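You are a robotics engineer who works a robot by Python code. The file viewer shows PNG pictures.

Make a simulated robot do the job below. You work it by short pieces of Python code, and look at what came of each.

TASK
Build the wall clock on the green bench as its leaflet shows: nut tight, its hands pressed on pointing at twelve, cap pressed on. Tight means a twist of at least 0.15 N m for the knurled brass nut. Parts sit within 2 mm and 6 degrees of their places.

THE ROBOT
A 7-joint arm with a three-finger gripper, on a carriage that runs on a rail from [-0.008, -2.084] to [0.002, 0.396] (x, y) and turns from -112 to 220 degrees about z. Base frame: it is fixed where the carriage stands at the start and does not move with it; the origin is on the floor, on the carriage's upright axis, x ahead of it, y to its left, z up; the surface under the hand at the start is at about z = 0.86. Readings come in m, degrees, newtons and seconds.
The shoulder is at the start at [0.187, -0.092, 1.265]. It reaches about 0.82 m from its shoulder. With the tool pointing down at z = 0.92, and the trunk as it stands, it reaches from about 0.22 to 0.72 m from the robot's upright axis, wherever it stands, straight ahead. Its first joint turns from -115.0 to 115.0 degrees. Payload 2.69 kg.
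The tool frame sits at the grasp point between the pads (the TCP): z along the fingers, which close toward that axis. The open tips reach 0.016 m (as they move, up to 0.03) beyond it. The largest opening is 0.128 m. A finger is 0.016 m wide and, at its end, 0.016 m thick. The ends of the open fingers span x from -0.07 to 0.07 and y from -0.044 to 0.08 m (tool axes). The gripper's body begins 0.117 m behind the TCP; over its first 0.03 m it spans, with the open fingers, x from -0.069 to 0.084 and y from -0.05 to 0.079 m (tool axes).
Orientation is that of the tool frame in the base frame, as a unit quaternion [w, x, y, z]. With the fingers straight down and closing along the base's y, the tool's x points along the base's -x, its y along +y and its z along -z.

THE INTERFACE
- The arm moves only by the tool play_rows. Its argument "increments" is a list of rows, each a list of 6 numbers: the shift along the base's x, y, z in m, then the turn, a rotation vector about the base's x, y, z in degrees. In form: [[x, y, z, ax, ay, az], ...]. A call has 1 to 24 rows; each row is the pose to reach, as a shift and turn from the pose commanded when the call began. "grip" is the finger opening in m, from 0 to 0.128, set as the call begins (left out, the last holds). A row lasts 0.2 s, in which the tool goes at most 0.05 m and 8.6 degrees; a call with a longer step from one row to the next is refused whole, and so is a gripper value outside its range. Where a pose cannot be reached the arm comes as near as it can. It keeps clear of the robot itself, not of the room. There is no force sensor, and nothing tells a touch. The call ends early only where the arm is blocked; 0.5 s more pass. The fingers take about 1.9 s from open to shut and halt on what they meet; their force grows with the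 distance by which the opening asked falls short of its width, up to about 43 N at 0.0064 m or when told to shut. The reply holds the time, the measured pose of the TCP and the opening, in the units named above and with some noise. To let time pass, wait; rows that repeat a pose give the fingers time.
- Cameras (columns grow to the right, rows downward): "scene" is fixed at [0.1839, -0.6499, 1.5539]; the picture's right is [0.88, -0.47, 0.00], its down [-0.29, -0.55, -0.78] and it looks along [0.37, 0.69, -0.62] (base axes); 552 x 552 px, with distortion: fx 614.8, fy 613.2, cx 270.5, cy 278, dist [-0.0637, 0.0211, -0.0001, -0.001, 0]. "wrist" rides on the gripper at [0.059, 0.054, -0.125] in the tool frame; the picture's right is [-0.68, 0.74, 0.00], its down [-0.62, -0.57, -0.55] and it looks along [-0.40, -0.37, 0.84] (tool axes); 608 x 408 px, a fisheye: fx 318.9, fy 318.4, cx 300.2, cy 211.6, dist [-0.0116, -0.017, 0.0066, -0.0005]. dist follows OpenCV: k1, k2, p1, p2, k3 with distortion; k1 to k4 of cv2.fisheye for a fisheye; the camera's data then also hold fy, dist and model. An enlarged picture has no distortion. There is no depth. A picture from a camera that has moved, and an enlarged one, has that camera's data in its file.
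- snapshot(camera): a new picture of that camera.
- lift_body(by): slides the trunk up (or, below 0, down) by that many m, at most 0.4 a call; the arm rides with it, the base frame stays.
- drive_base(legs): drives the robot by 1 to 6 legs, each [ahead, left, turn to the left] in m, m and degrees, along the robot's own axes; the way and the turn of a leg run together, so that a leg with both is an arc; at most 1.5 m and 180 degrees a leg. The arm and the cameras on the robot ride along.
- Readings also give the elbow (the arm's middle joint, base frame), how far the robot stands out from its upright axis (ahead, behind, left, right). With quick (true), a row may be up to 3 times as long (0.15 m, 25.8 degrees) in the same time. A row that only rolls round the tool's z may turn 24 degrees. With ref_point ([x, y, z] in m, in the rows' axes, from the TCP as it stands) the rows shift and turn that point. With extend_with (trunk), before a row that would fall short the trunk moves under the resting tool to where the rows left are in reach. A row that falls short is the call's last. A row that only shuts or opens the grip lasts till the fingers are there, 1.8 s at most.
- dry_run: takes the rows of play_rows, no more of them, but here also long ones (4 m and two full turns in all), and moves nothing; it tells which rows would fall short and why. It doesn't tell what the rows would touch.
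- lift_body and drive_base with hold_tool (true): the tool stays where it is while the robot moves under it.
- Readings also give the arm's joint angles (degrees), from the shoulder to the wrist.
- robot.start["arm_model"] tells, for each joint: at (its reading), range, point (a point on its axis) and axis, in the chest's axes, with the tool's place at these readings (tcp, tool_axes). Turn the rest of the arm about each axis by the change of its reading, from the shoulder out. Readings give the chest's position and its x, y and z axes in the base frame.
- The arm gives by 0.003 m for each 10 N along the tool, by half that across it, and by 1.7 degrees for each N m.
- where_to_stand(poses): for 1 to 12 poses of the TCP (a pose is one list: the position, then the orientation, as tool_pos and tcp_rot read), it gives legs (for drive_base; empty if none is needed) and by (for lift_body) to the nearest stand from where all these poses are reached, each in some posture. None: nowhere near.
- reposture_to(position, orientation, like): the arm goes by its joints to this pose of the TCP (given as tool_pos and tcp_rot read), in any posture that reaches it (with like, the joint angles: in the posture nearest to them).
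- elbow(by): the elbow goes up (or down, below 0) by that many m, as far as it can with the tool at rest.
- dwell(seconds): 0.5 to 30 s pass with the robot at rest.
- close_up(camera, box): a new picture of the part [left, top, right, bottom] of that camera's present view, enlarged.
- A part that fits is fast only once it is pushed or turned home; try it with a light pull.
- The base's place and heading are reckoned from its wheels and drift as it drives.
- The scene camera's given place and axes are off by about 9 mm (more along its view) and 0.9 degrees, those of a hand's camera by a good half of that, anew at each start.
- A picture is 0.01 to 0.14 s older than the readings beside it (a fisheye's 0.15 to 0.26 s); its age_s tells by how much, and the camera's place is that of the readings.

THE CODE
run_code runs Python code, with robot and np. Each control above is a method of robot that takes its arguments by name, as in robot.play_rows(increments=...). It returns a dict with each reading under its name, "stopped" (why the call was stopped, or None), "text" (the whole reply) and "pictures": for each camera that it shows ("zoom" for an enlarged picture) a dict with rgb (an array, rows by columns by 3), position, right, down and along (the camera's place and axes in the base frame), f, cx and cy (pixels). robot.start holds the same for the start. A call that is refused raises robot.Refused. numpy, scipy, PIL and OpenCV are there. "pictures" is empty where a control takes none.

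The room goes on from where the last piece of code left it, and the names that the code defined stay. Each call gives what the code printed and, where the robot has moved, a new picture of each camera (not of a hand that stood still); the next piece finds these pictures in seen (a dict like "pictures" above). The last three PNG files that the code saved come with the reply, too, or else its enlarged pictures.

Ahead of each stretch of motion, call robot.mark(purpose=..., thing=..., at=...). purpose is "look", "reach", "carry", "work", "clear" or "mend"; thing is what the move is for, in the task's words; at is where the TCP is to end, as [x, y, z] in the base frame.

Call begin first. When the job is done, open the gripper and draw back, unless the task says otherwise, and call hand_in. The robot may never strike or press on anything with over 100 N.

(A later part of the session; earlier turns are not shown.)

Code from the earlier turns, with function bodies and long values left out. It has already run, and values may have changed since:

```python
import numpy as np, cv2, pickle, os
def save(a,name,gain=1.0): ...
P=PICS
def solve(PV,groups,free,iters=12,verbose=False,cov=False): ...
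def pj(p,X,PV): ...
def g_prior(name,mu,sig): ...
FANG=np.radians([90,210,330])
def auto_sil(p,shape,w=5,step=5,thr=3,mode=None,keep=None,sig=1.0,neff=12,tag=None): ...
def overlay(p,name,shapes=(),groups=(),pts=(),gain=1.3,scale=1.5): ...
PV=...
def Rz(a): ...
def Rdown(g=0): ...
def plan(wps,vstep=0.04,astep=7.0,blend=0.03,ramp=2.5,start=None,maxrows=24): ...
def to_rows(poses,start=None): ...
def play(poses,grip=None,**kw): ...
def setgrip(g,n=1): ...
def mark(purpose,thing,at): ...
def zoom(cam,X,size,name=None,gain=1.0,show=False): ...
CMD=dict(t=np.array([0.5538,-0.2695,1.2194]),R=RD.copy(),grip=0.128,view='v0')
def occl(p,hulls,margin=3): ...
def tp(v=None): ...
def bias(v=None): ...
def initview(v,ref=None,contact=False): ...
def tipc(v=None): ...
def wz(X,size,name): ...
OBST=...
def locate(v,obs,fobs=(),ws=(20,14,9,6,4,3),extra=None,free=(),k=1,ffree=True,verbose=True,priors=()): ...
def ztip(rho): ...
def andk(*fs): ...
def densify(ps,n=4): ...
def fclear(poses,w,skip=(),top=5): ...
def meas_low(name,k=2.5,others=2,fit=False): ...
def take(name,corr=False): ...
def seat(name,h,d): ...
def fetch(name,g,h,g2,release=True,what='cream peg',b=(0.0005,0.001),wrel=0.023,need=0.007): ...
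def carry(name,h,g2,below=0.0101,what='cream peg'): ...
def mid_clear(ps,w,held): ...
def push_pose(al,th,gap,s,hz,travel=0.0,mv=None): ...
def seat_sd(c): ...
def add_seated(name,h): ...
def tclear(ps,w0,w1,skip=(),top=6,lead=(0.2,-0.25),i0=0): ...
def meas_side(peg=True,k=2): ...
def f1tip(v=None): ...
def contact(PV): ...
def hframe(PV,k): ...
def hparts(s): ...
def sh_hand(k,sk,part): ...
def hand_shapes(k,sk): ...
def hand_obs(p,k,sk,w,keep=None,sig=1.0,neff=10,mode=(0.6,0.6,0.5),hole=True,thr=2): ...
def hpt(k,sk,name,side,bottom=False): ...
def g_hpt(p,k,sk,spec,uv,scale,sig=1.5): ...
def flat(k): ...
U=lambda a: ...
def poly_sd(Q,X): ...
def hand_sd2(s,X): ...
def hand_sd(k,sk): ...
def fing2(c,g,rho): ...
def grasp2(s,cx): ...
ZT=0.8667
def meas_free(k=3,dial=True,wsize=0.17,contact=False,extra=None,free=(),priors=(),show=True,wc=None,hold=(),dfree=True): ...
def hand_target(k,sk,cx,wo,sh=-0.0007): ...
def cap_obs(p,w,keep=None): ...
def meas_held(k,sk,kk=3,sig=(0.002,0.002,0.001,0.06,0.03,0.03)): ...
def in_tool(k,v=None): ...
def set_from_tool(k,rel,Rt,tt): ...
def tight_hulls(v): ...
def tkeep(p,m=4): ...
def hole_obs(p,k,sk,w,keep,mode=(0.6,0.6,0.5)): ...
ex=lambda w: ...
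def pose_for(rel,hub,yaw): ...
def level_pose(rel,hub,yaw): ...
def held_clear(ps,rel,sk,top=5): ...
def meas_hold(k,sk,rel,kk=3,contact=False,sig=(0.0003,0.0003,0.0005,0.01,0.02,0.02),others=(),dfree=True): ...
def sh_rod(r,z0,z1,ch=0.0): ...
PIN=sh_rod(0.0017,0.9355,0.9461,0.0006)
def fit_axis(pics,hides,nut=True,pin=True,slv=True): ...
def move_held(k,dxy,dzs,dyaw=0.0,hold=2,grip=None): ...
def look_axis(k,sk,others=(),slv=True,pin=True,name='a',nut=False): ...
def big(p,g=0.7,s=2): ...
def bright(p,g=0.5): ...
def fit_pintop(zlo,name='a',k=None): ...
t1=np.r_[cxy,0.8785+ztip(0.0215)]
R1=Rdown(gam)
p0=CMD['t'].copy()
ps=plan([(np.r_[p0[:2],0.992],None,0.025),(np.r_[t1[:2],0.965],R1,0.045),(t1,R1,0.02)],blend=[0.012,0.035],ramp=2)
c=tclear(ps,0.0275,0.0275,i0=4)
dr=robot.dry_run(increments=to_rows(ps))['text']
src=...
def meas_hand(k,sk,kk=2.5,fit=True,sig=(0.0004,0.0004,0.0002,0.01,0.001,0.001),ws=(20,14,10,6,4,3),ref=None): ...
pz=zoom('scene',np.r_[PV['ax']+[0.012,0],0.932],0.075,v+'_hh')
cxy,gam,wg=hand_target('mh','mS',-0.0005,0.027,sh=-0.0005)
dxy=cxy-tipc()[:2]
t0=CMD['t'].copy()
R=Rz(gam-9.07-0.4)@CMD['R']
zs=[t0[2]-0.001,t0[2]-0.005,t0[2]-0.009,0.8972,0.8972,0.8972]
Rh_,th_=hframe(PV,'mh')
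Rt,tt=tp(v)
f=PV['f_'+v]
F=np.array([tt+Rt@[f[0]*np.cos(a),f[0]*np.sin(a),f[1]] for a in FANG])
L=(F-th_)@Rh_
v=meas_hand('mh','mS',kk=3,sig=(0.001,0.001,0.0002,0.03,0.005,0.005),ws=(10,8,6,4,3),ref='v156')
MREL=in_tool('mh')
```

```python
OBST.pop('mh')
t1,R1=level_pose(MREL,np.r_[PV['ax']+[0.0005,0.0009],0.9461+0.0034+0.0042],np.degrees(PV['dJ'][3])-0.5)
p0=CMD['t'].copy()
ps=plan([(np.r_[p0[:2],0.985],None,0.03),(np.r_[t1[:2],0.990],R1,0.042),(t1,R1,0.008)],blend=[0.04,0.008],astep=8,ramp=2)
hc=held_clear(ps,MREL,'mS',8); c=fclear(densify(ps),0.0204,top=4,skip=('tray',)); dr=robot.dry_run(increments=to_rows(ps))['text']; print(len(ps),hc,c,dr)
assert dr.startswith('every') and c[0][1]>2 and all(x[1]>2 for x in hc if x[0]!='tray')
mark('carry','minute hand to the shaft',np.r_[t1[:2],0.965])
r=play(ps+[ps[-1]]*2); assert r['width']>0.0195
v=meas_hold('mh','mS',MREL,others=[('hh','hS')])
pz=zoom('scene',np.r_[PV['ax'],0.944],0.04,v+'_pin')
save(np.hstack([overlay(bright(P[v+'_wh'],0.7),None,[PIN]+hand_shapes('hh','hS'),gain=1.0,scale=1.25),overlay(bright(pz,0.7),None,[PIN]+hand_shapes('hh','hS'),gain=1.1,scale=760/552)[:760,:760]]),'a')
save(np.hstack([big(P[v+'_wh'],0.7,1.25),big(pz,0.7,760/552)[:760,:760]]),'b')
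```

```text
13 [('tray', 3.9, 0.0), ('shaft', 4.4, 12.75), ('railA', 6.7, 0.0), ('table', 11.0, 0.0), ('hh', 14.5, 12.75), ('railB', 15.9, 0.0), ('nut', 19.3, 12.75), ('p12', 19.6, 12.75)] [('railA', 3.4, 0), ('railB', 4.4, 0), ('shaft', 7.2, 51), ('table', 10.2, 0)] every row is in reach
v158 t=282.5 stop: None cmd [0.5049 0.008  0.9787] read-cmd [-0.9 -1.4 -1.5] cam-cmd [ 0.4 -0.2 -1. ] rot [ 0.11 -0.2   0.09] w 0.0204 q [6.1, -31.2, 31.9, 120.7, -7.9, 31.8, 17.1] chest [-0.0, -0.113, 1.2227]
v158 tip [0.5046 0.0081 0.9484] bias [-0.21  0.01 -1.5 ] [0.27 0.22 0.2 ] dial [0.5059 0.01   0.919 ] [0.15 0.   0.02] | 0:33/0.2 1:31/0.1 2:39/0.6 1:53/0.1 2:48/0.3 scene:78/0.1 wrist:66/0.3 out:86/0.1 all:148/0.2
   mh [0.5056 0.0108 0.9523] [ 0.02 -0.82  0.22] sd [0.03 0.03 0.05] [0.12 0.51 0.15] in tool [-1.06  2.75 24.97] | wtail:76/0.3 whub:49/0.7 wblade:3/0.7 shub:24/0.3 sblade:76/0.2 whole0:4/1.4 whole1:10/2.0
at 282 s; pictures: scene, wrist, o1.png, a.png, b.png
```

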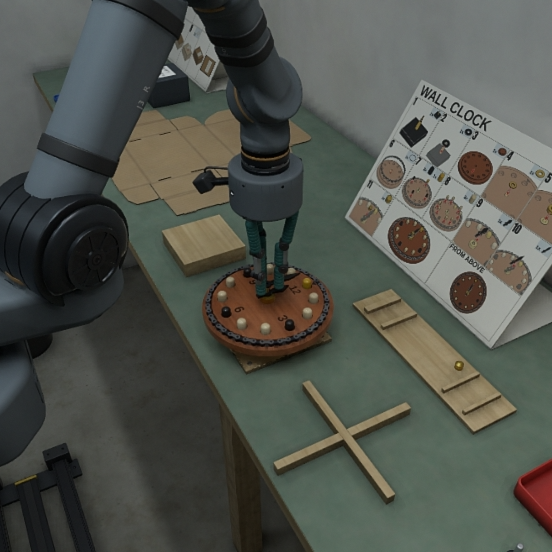

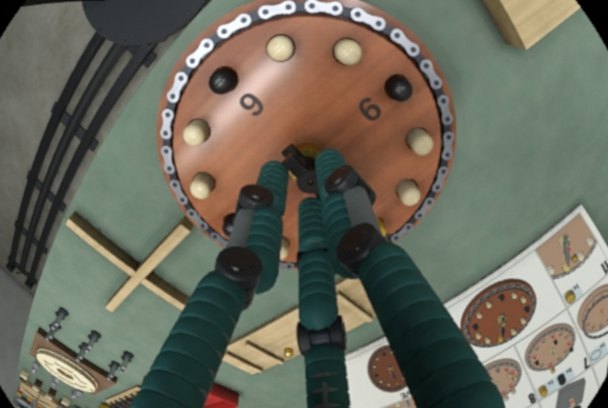

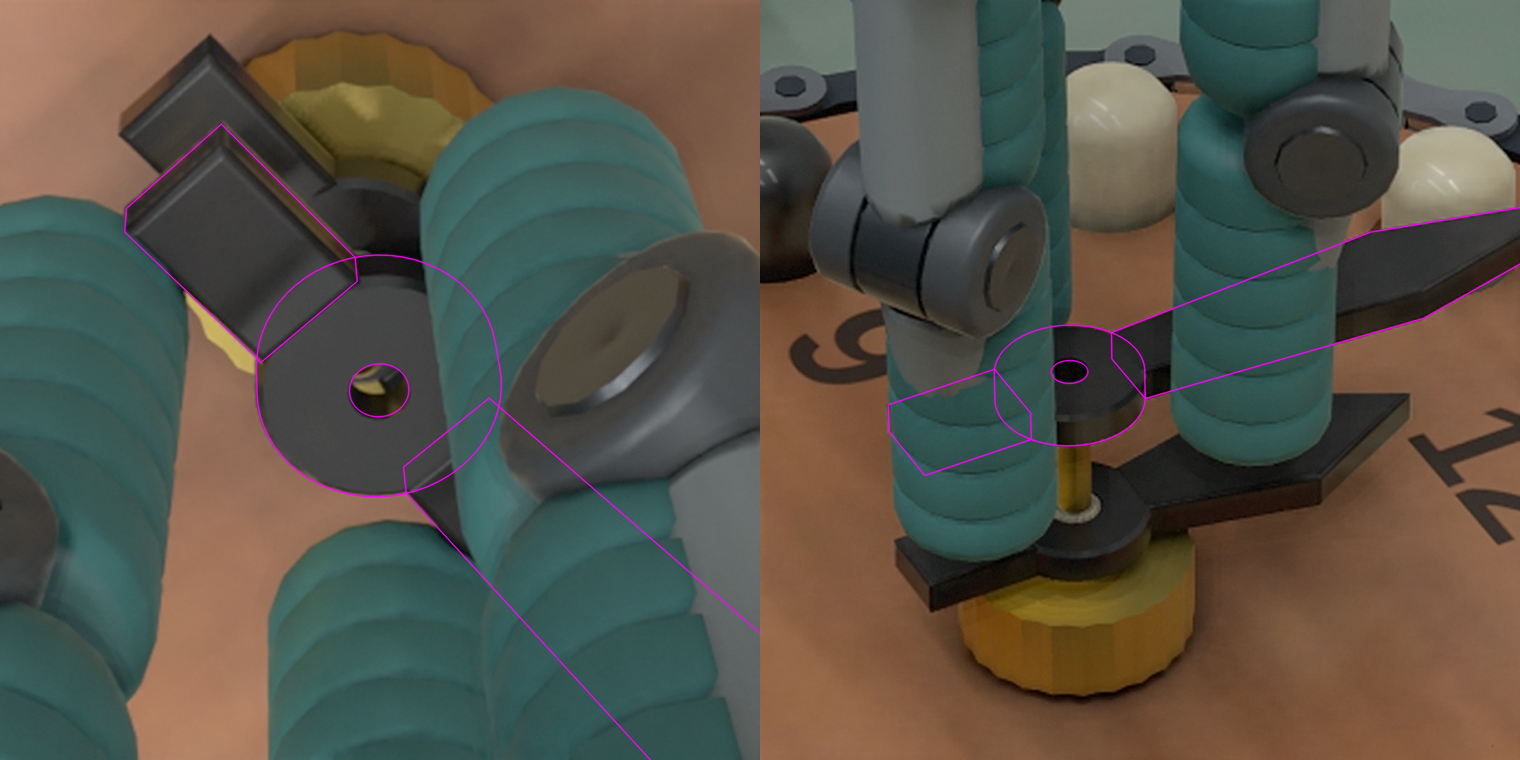

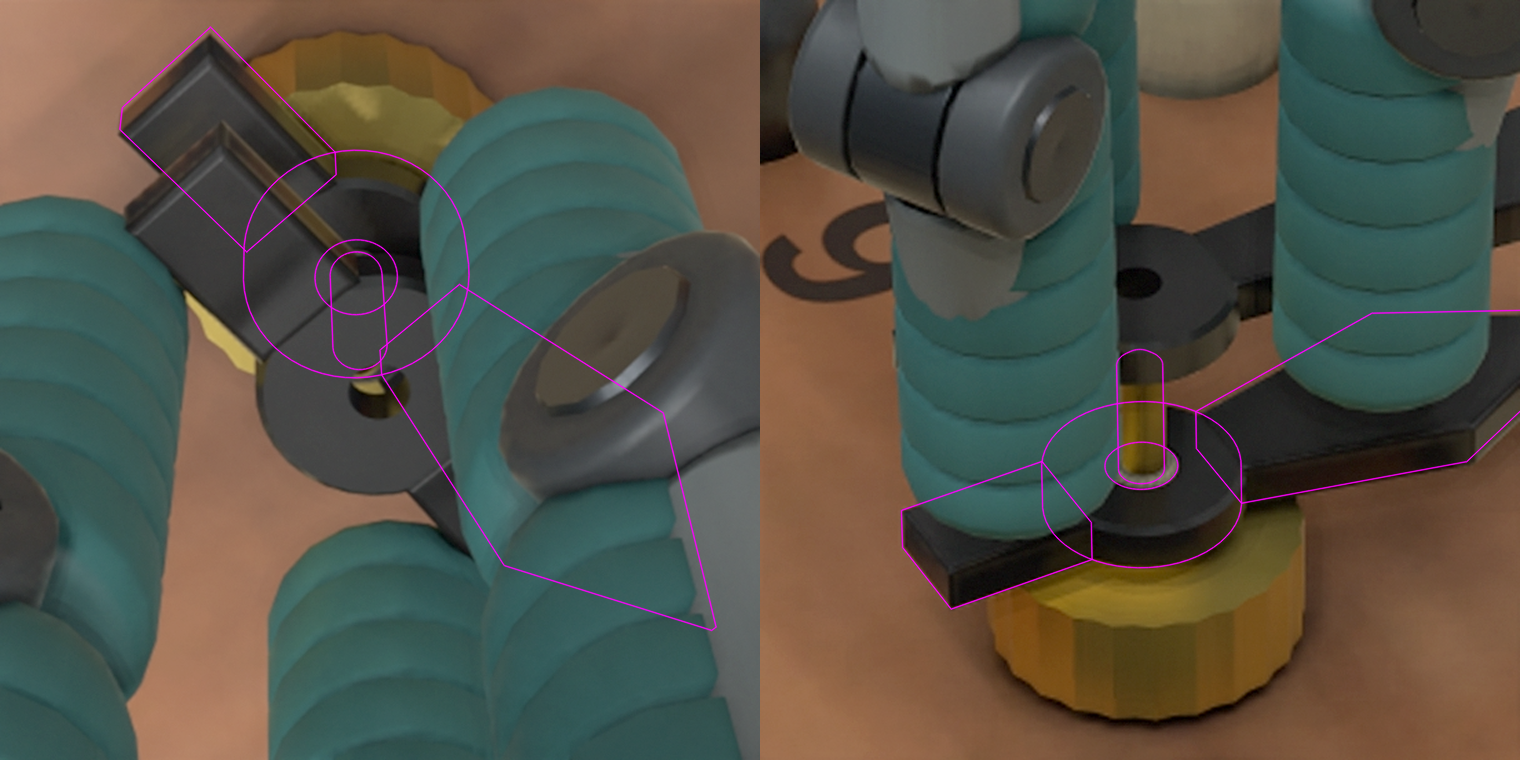

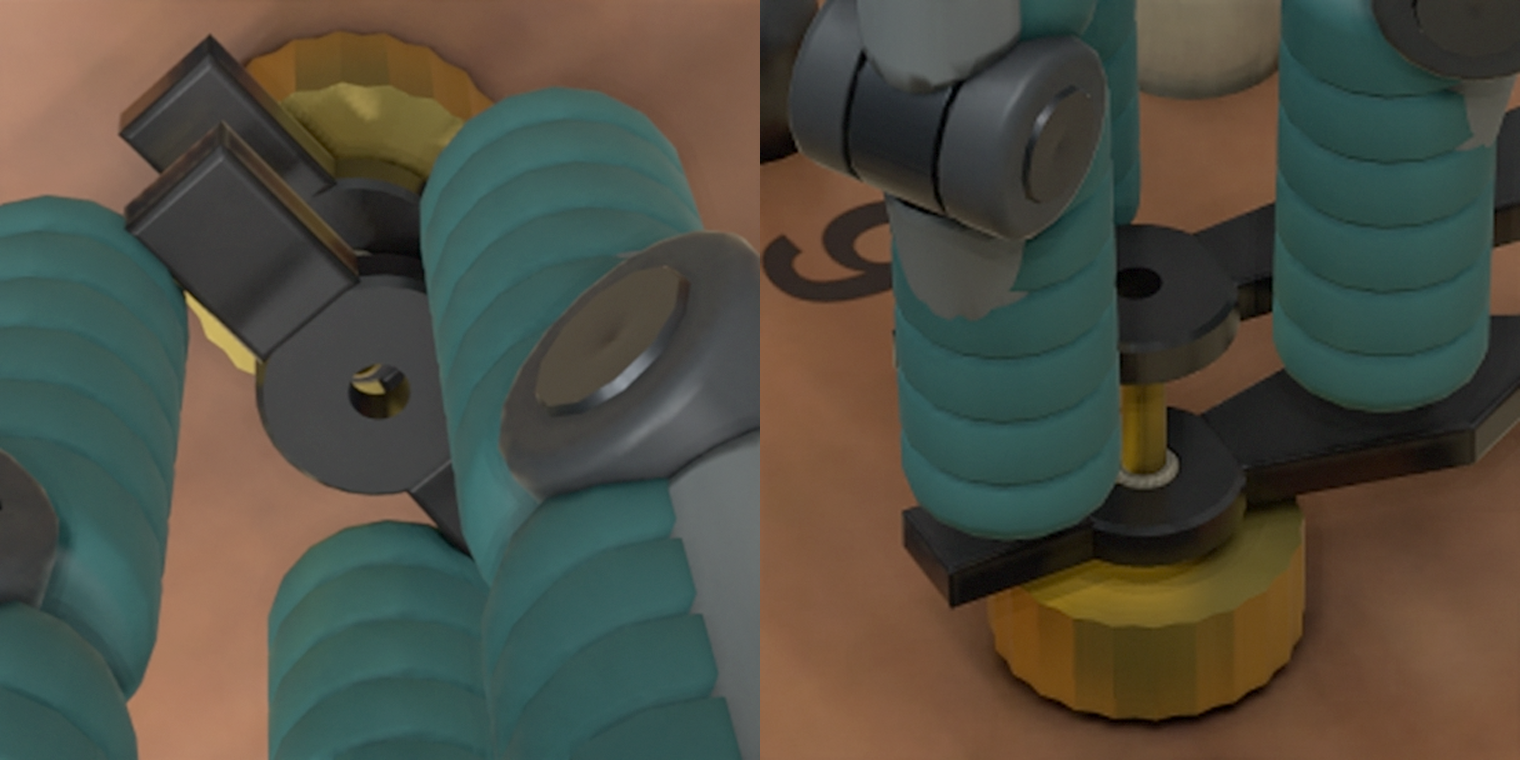

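```python
src='''
def fit_under(show='a'):
    """axis from the seated hour hand and the pin, with the held minute hand masked"""
    v=CMD['view']; wh=P[v+'_wh']; sh=P[v+'_shh']; pz=zoom('scene',np.r_[PV['ax'],0.942],0.04,v+'_pin')
    hides=[s[0](PV) for s in hand_shapes('mh','mS')[:3]]; h0=PV['hh'].copy()
    for w in (8,5,3):
        G=hand_obs(wh,'hh','hS',w,keep=andk(tkeep(wh,6),occl(wh,hides,6)))+hand_obs(sh,'hh','hS',w,keep=andk(tkeep(sh),occl(sh,hides,5)))
        c0=pj(pz,np.r_[PV['ax'],0.930],PV); c1=pj(pz,np.r_[PV['ax'],0.945],PV); d=(c1-c0)/np.linalg.norm(c1-c0)
        g=auto_sil(pz,PIN,w=w,step=2,thr=1.5,mode=(-0.7,-0.7,0),keep=andk(tkeep(pz,2),occl(pz,hides,4),lambda pts,N:abs(N@d)<0.35),sig=1.0,neff=8,tag=('s','spin'))
        if g: G.append(g)
        c,sd=solve(PV,G+[g_prior('hh',[h0[0],h0[1],0.9358,h0[3],0,0],[0.001,0.001,0.0001,0.02,0.003,0.003]),dict(f=lambda PV:(PV['hh'][:2]-PV['ax'])/0.00008,deps=['hh','ax'])],['hh','ax'],5,cov=True)
    print('  axis',PV['ax'].round(5),(sd['ax']*1000).round(2),'hh',PV['hh'][:3],np.degrees(PV['hh'][3:]).round(2),' '.join('%s:%d/%.1f'%(g['tag'][-1],len(g['pts']),np.median(abs(g['f'](PV)))) for g in G))
    Rm,tm=hframe(PV,'mh'); bot=tm-Rm[:,2]*PV['mS'][8]
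    print('  minute hub bottom - pin top',((bot-np.r_[PV['ax'],0.9461])*1000).round(2))
    save(np.hstack([overlay(bright(wh,0.7),None,[PIN]+hand_shapes('hh','hS')[:2],gain=1.0,scale=1.25),overlay(bright(pz,0.7),None,[PIN]+hand_shapes('hh','hS')[:2],gain=1.1,scale=760/552)[:760,:760]]),show)
    return bot
'''
open('lib9.py','a').write(src); exec(src)
bot=fit_under()
```

```text
axis [0.5054 0.0096] [0.05 0.08] hh [0.5055 0.0096 0.9359] [ 0.37 -0.08  0.37] wtail:62/1.0 whub:16/0.4 stail:35/0.6 shub:20/0.7 sblade:76/0.3 spin:18/0.1
  minute hub bottom - pin top [0.2  1.15 2.85]
at 282 s; pictures: a.png
```

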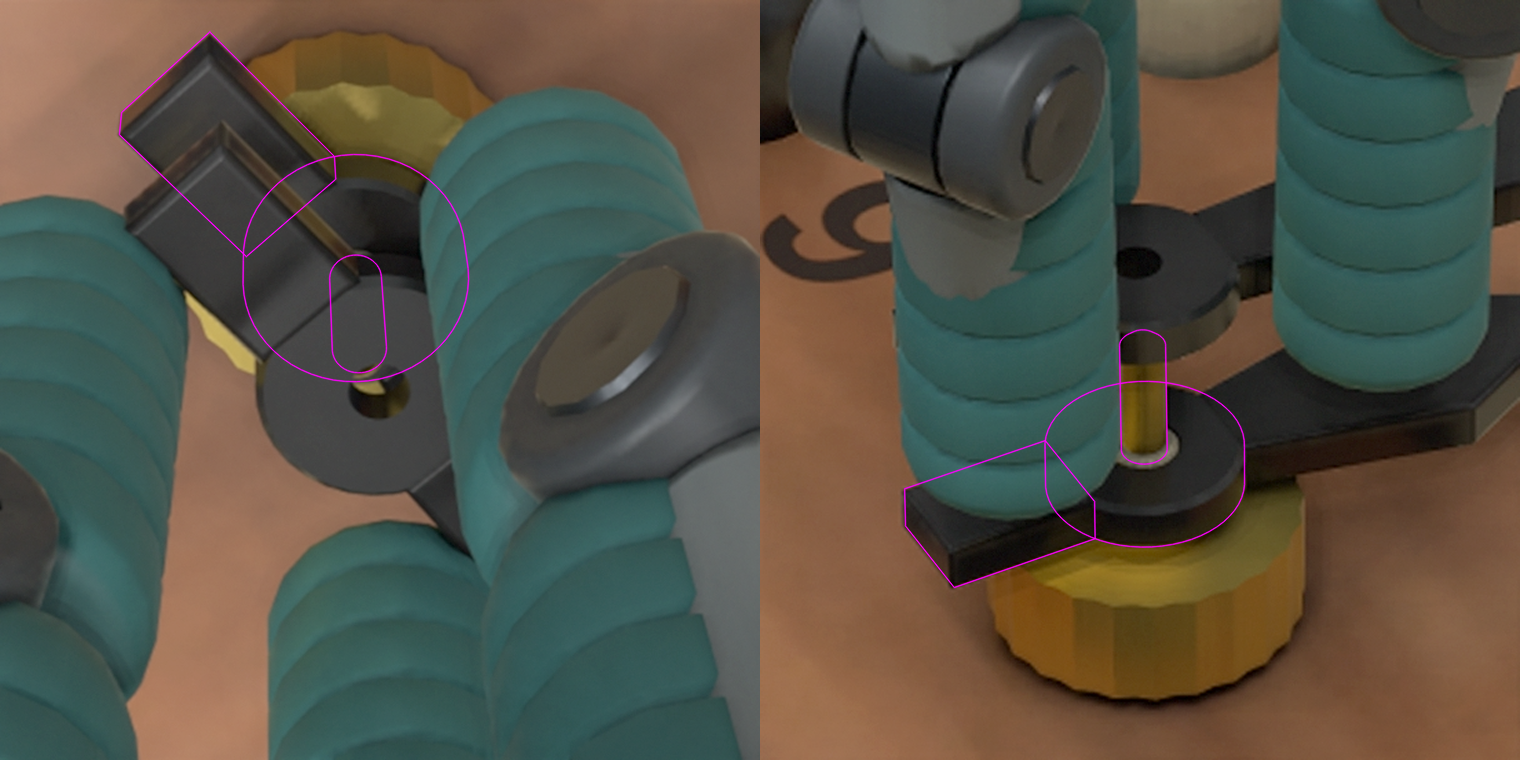

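```python
MREL=in_tool('mh')
mark('work','press minute hand on',np.r_[CMD['t'][:2],0.964])
move_held('mh',PV['ax']-bot[:2],[-0.001,-0.0027],0.1,hold=2)
v=meas_hold('mh','mS',MREL,others=[('hh','hS')]); bot=fit_under()
save(np.hstack([big(wz(PV['mh'][:3],0.02,'hole'),0.7,1.25),big(P[v+'_pin'],0.7,760/552)[:760,:760]]),'b')
```

```text
v159 t=283.3 stop: None cmd [0.5047 0.0068 0.976 ] read-cmd [ 0.3  0.5 -1.2] cam-cmd [ 0.2 -0.3 -0.5] rot [-0.   -0.24 -0.22] w 0.0204 q [6.2, -31.3, 32.3, 120.9, -7.7, 31.1, 17.3] chest [-0.0001, -0.1127, 1.2227]
v159 tip [0.504  0.0067 0.9462] bias [-0.74 -0.18 -0.96] [ 0.08 -0.06  0.08] dial [0.5058 0.01   0.919 ] [0.15 0.   0.01] | 0:33/0.3 1:31/0.1 2:38/0.5 1:53/0.3 2:48/0.3 scene:78/0.1 wrist:66/0.1 out:86/0.1 all:147/0.1
   mh [0.505  0.0094 0.95  ] [-0.1  -1.38  0.09] sd [0.04 0.02 0.05] [0.11 0.48 0.15] in tool [-1.06  2.73 25.05] | wtail:76/0.3 whub:52/0.4 wblade:3/0.6 shub:21/0.2 sblade:77/0.2 whole0:3/0.1 whole1:12/2.2
  axis [0.5054 0.0097] [0.05 0.08] hh [0.5053 0.0097 0.9358] [ 0.18 -0.07  0.34] wtail:62/0.8 whub:12/0.5 stail:21/0.1 shub:14/0.8 sblade:64/0.4 spin:11/0.3
  minute hub bottom - pin top [-0.34 -0.34  0.6 ]
at 283 s; pictures: scene, wrist, o1.png, a.png, b.png
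```

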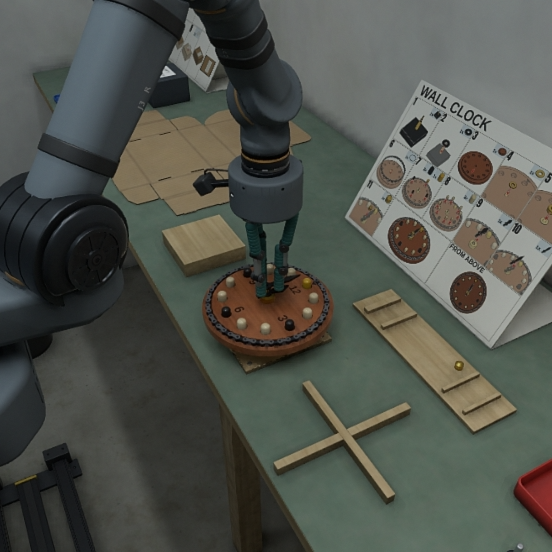

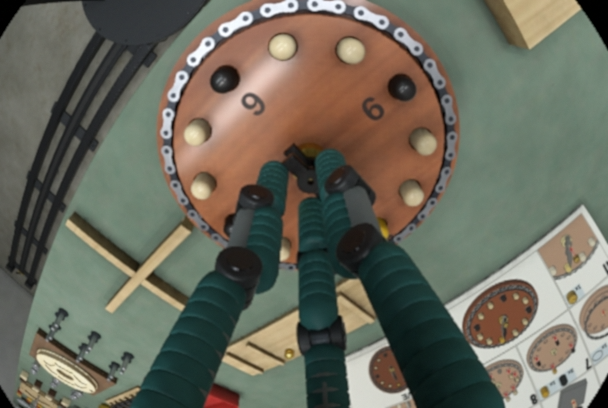

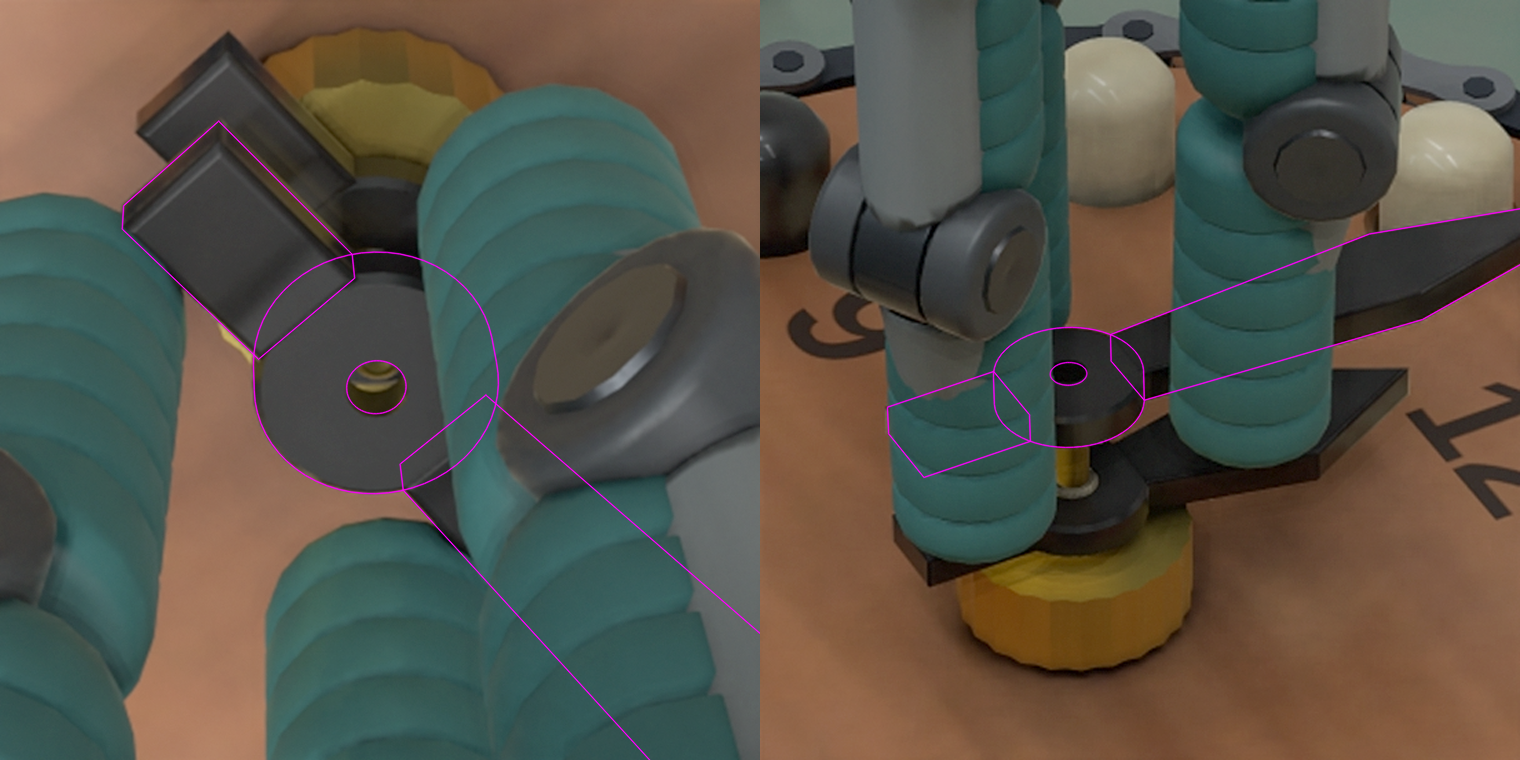

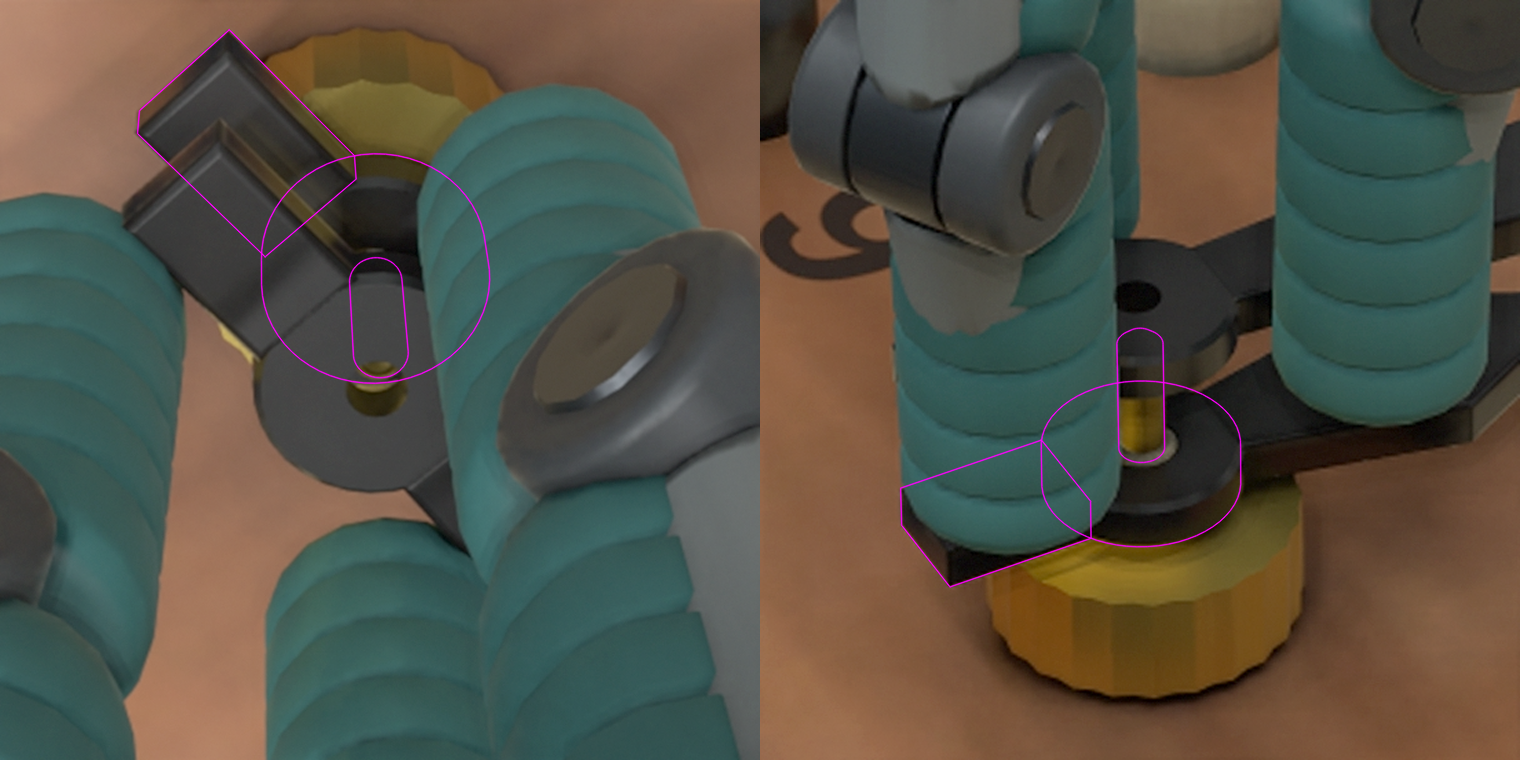

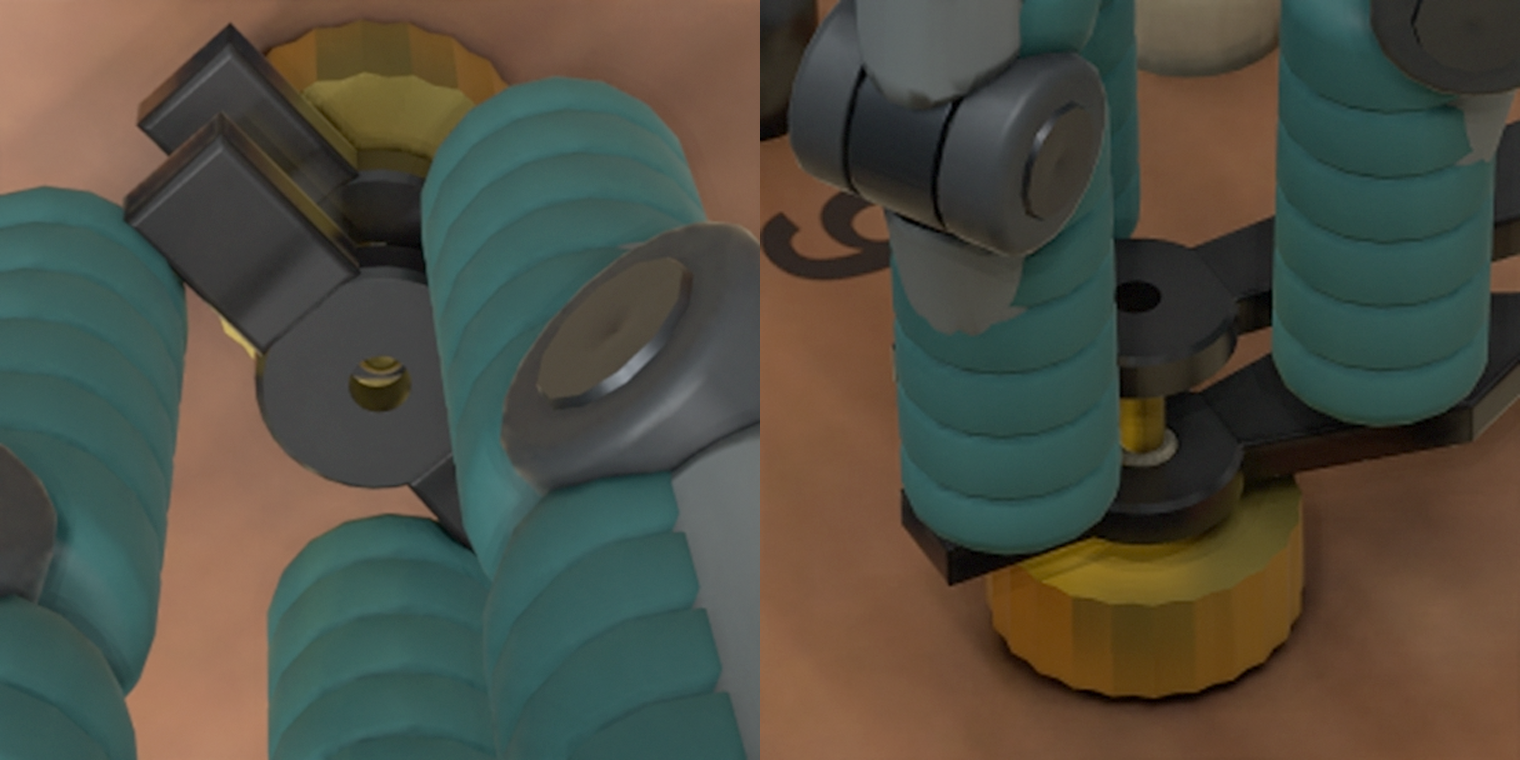

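```python
move_held('mh',[0.00025,0.00022],[-0.0008,-0.0022,-0.004],0.2,hold=2)
v=meas_hold('mh','mS',MREL,others=[('hh','hS')],contact=True); bot=fit_under()
save(np.hstack([big(wz(PV['mh'][:3],0.02,'hole'),0.7,1.25),big(P[v+'_pin'],0.7,760/552)[:760,:760]]),'b')
```

```text
v160 t=284.4 stop: None cmd [0.5049 0.007  0.972 ] read-cmd [-0.1 -1.  -0.8] cam-cmd [ 1.   0.1 -1.5] rot [ 0.05 -0.31  0.28] w 0.0204 q [6.2, -31.3, 33.0, 120.9, -7.6, 30.3, 17.0] chest [0.0001, -0.1128, 1.2226]
v160 tip [0.5049 0.0067 0.9424] bias [-0.12 -0.51 -0.63] [ 0.38 -0.17  0.42] dial [0.5058 0.0101 0.919 ] [ 0.15 -0.    0.01] | 0:33/0.4 1:31/0.2 2:37/0.8 1:53/0.4 2:45/0.3 scene:78/0.2 wrist:66/0.3 out:86/0.1 all:145/0.2
   mh [0.5056 0.0093 0.9459] [ 0.69 -1.29 -0.12] sd [0.05 0.04 0.08] [0.1  0.58 0.16] in tool [-0.69  2.61 25.55] | wtail:51/0.2 whub:28/1.7 wblade:6/0.1 shub:7/0.9 sblade:72/0.9 whole0:9/0.7 whole1:9/1.0
  axis [0.5051 0.0097] [0.09 0.09] hh [0.5051 0.0097 0.9358] [ 0.26 -0.06  0.28] wtail:58/1.2 whub:13/0.5 stail:10/1.0 shub:13/1.4 sblade:27/0.4
  minute hub bottom - pin top [ 0.44 -0.47 -3.55]
at 284 s; pictures: scene, wrist, o1.png, a.png, b.png
```

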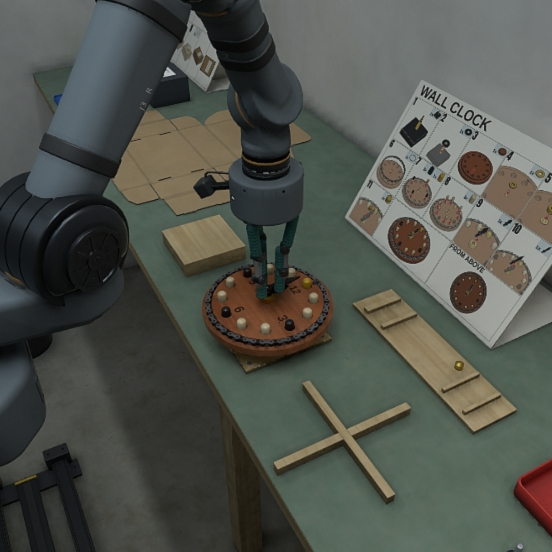

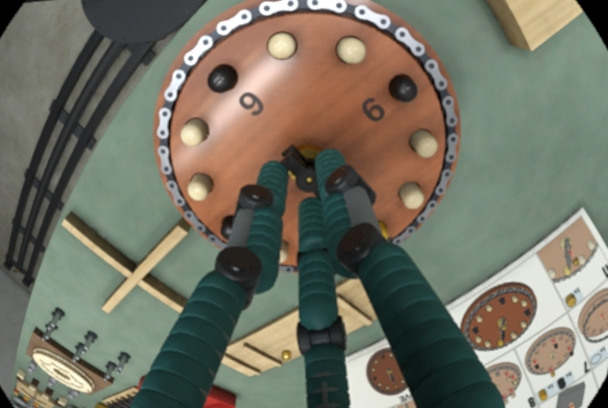

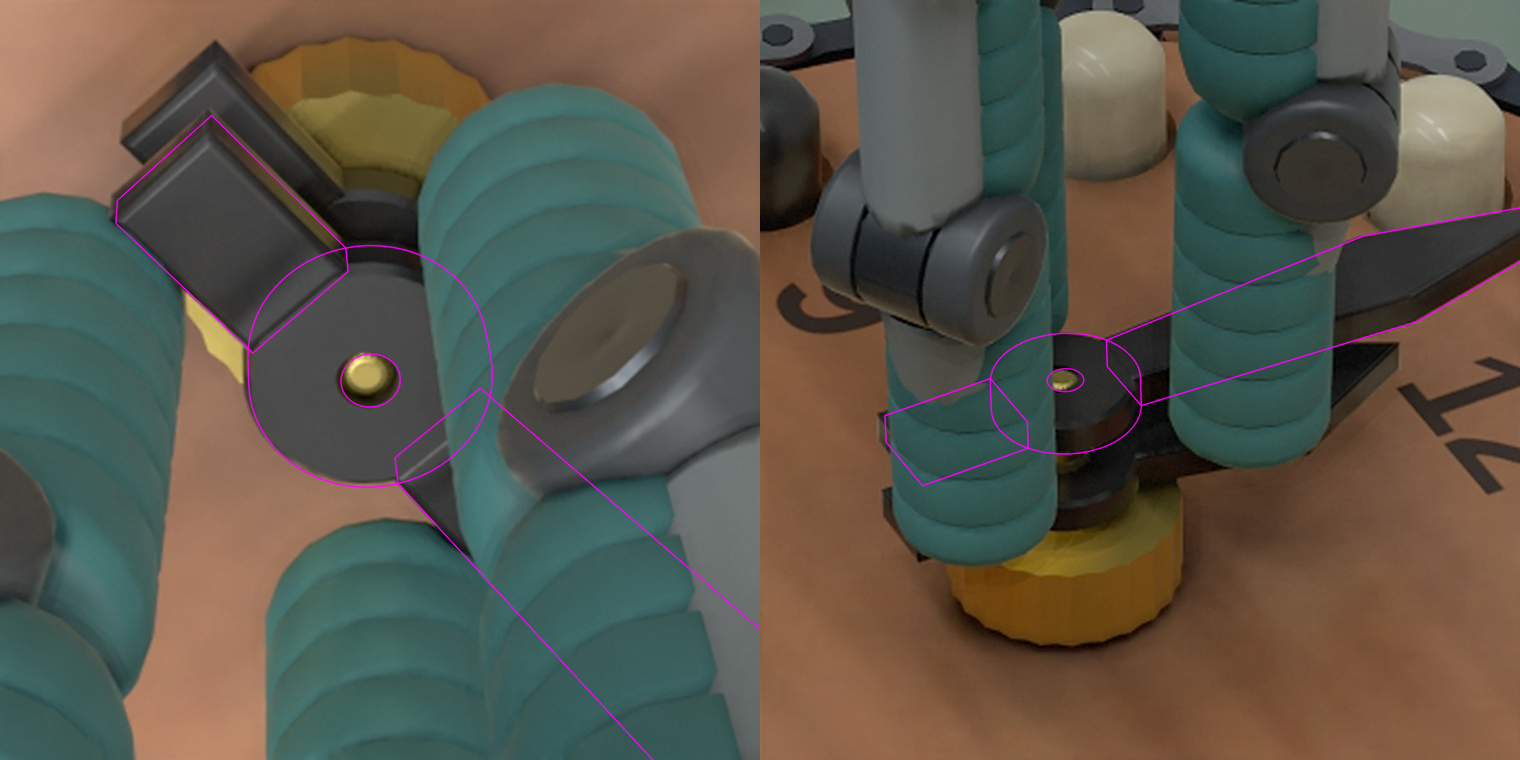

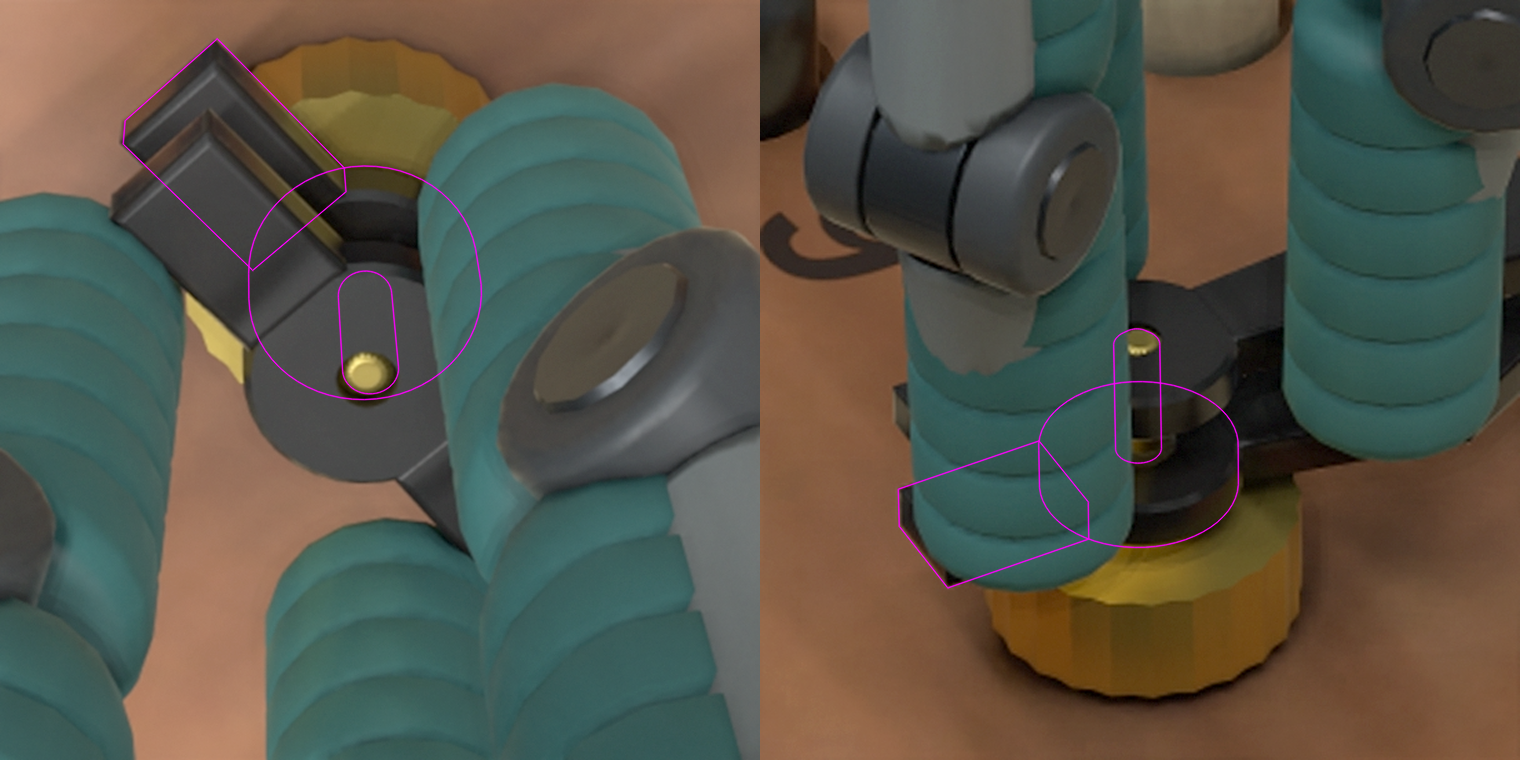

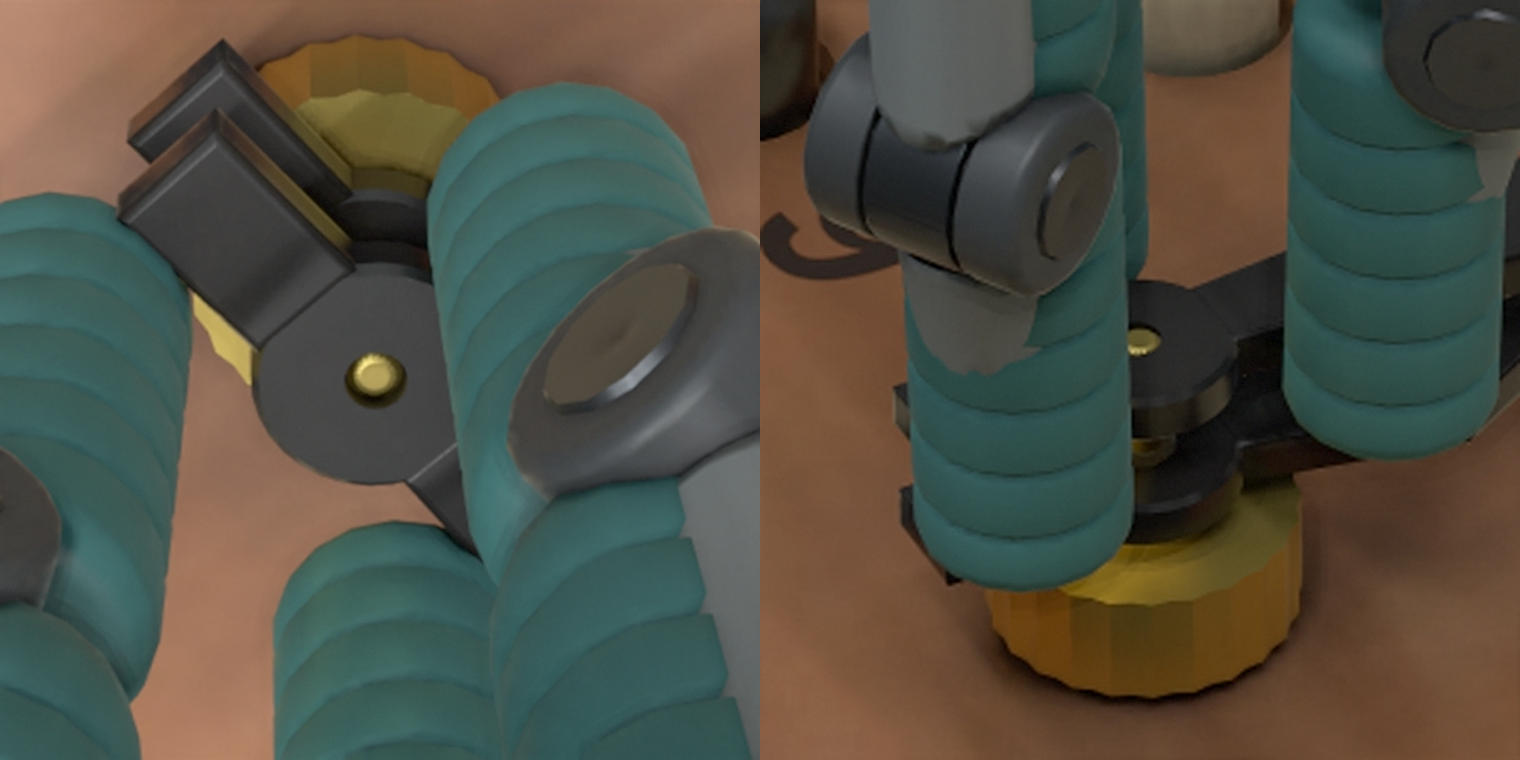

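```python
MREL=(MREL[0],np.array([-0.0004,0.0027,0.0251]))
move_held('mh',[-0.0001,0.0002],[-0.002,-0.005,-0.008,-0.0105,-0.0117],-0.4,hold=2,grip=0.0125)
v=meas_hold('mh','mS',MREL,others=[('hh','hS')],contact=True,sig=(0.0006,0.0006,0.001,0.02,0.03,0.03))
fit_pintop(PV['mh'][2]+0.001,k='mh')
```

```text
v161 t=285.9 stop: None cmd [0.5048 0.0072 0.9603] read-cmd [ 1.  -0.2  5.1] cam-cmd [-0.4 -1.2  6.3] rot [ 0.26 -0.38  0.2 ] w 0.02 q [6.3, -31.3, 34.0, 121.1, -7.0, 28.5, 17.7] chest [-0.0018, -0.1125, 1.2229]
v161 tip [0.5048 0.007  0.9364] bias [-0.23 -0.3   4.96] [ 0.16 -0.38  0.33] dial [0.5055 0.0101 0.919 ] [ 0.07 -0.    0.02] | 0:33/0.2 1:30/0.1 2:34/0.4 1:50/0.2 2:47/0.3 scene:78/0.1 wrist:66/0.1 out:86/0.1 all:145/0.1
   mh [0.5053 0.0095 0.94  ] [ 0.28  0.86 -0.32] sd [0.04 0.03 0.06] [0.11 0.62 0.15] in tool [-0.5   2.51 25.37] | wtail:71/0.3 whub:46/0.6 wblade:5/0.3 shub:15/0.4 sblade:67/0.5
  pin top [0.505  0.0097 0.9462] [0.03 0.04 0.1 ] wpin:59/0.3 spin:20/0.4
  hub-pin [ 0.21 -0.23 -6.22] yaw-dial 0.21
at 286 s; pictures: scene, wrist, o1.png, a.png
```

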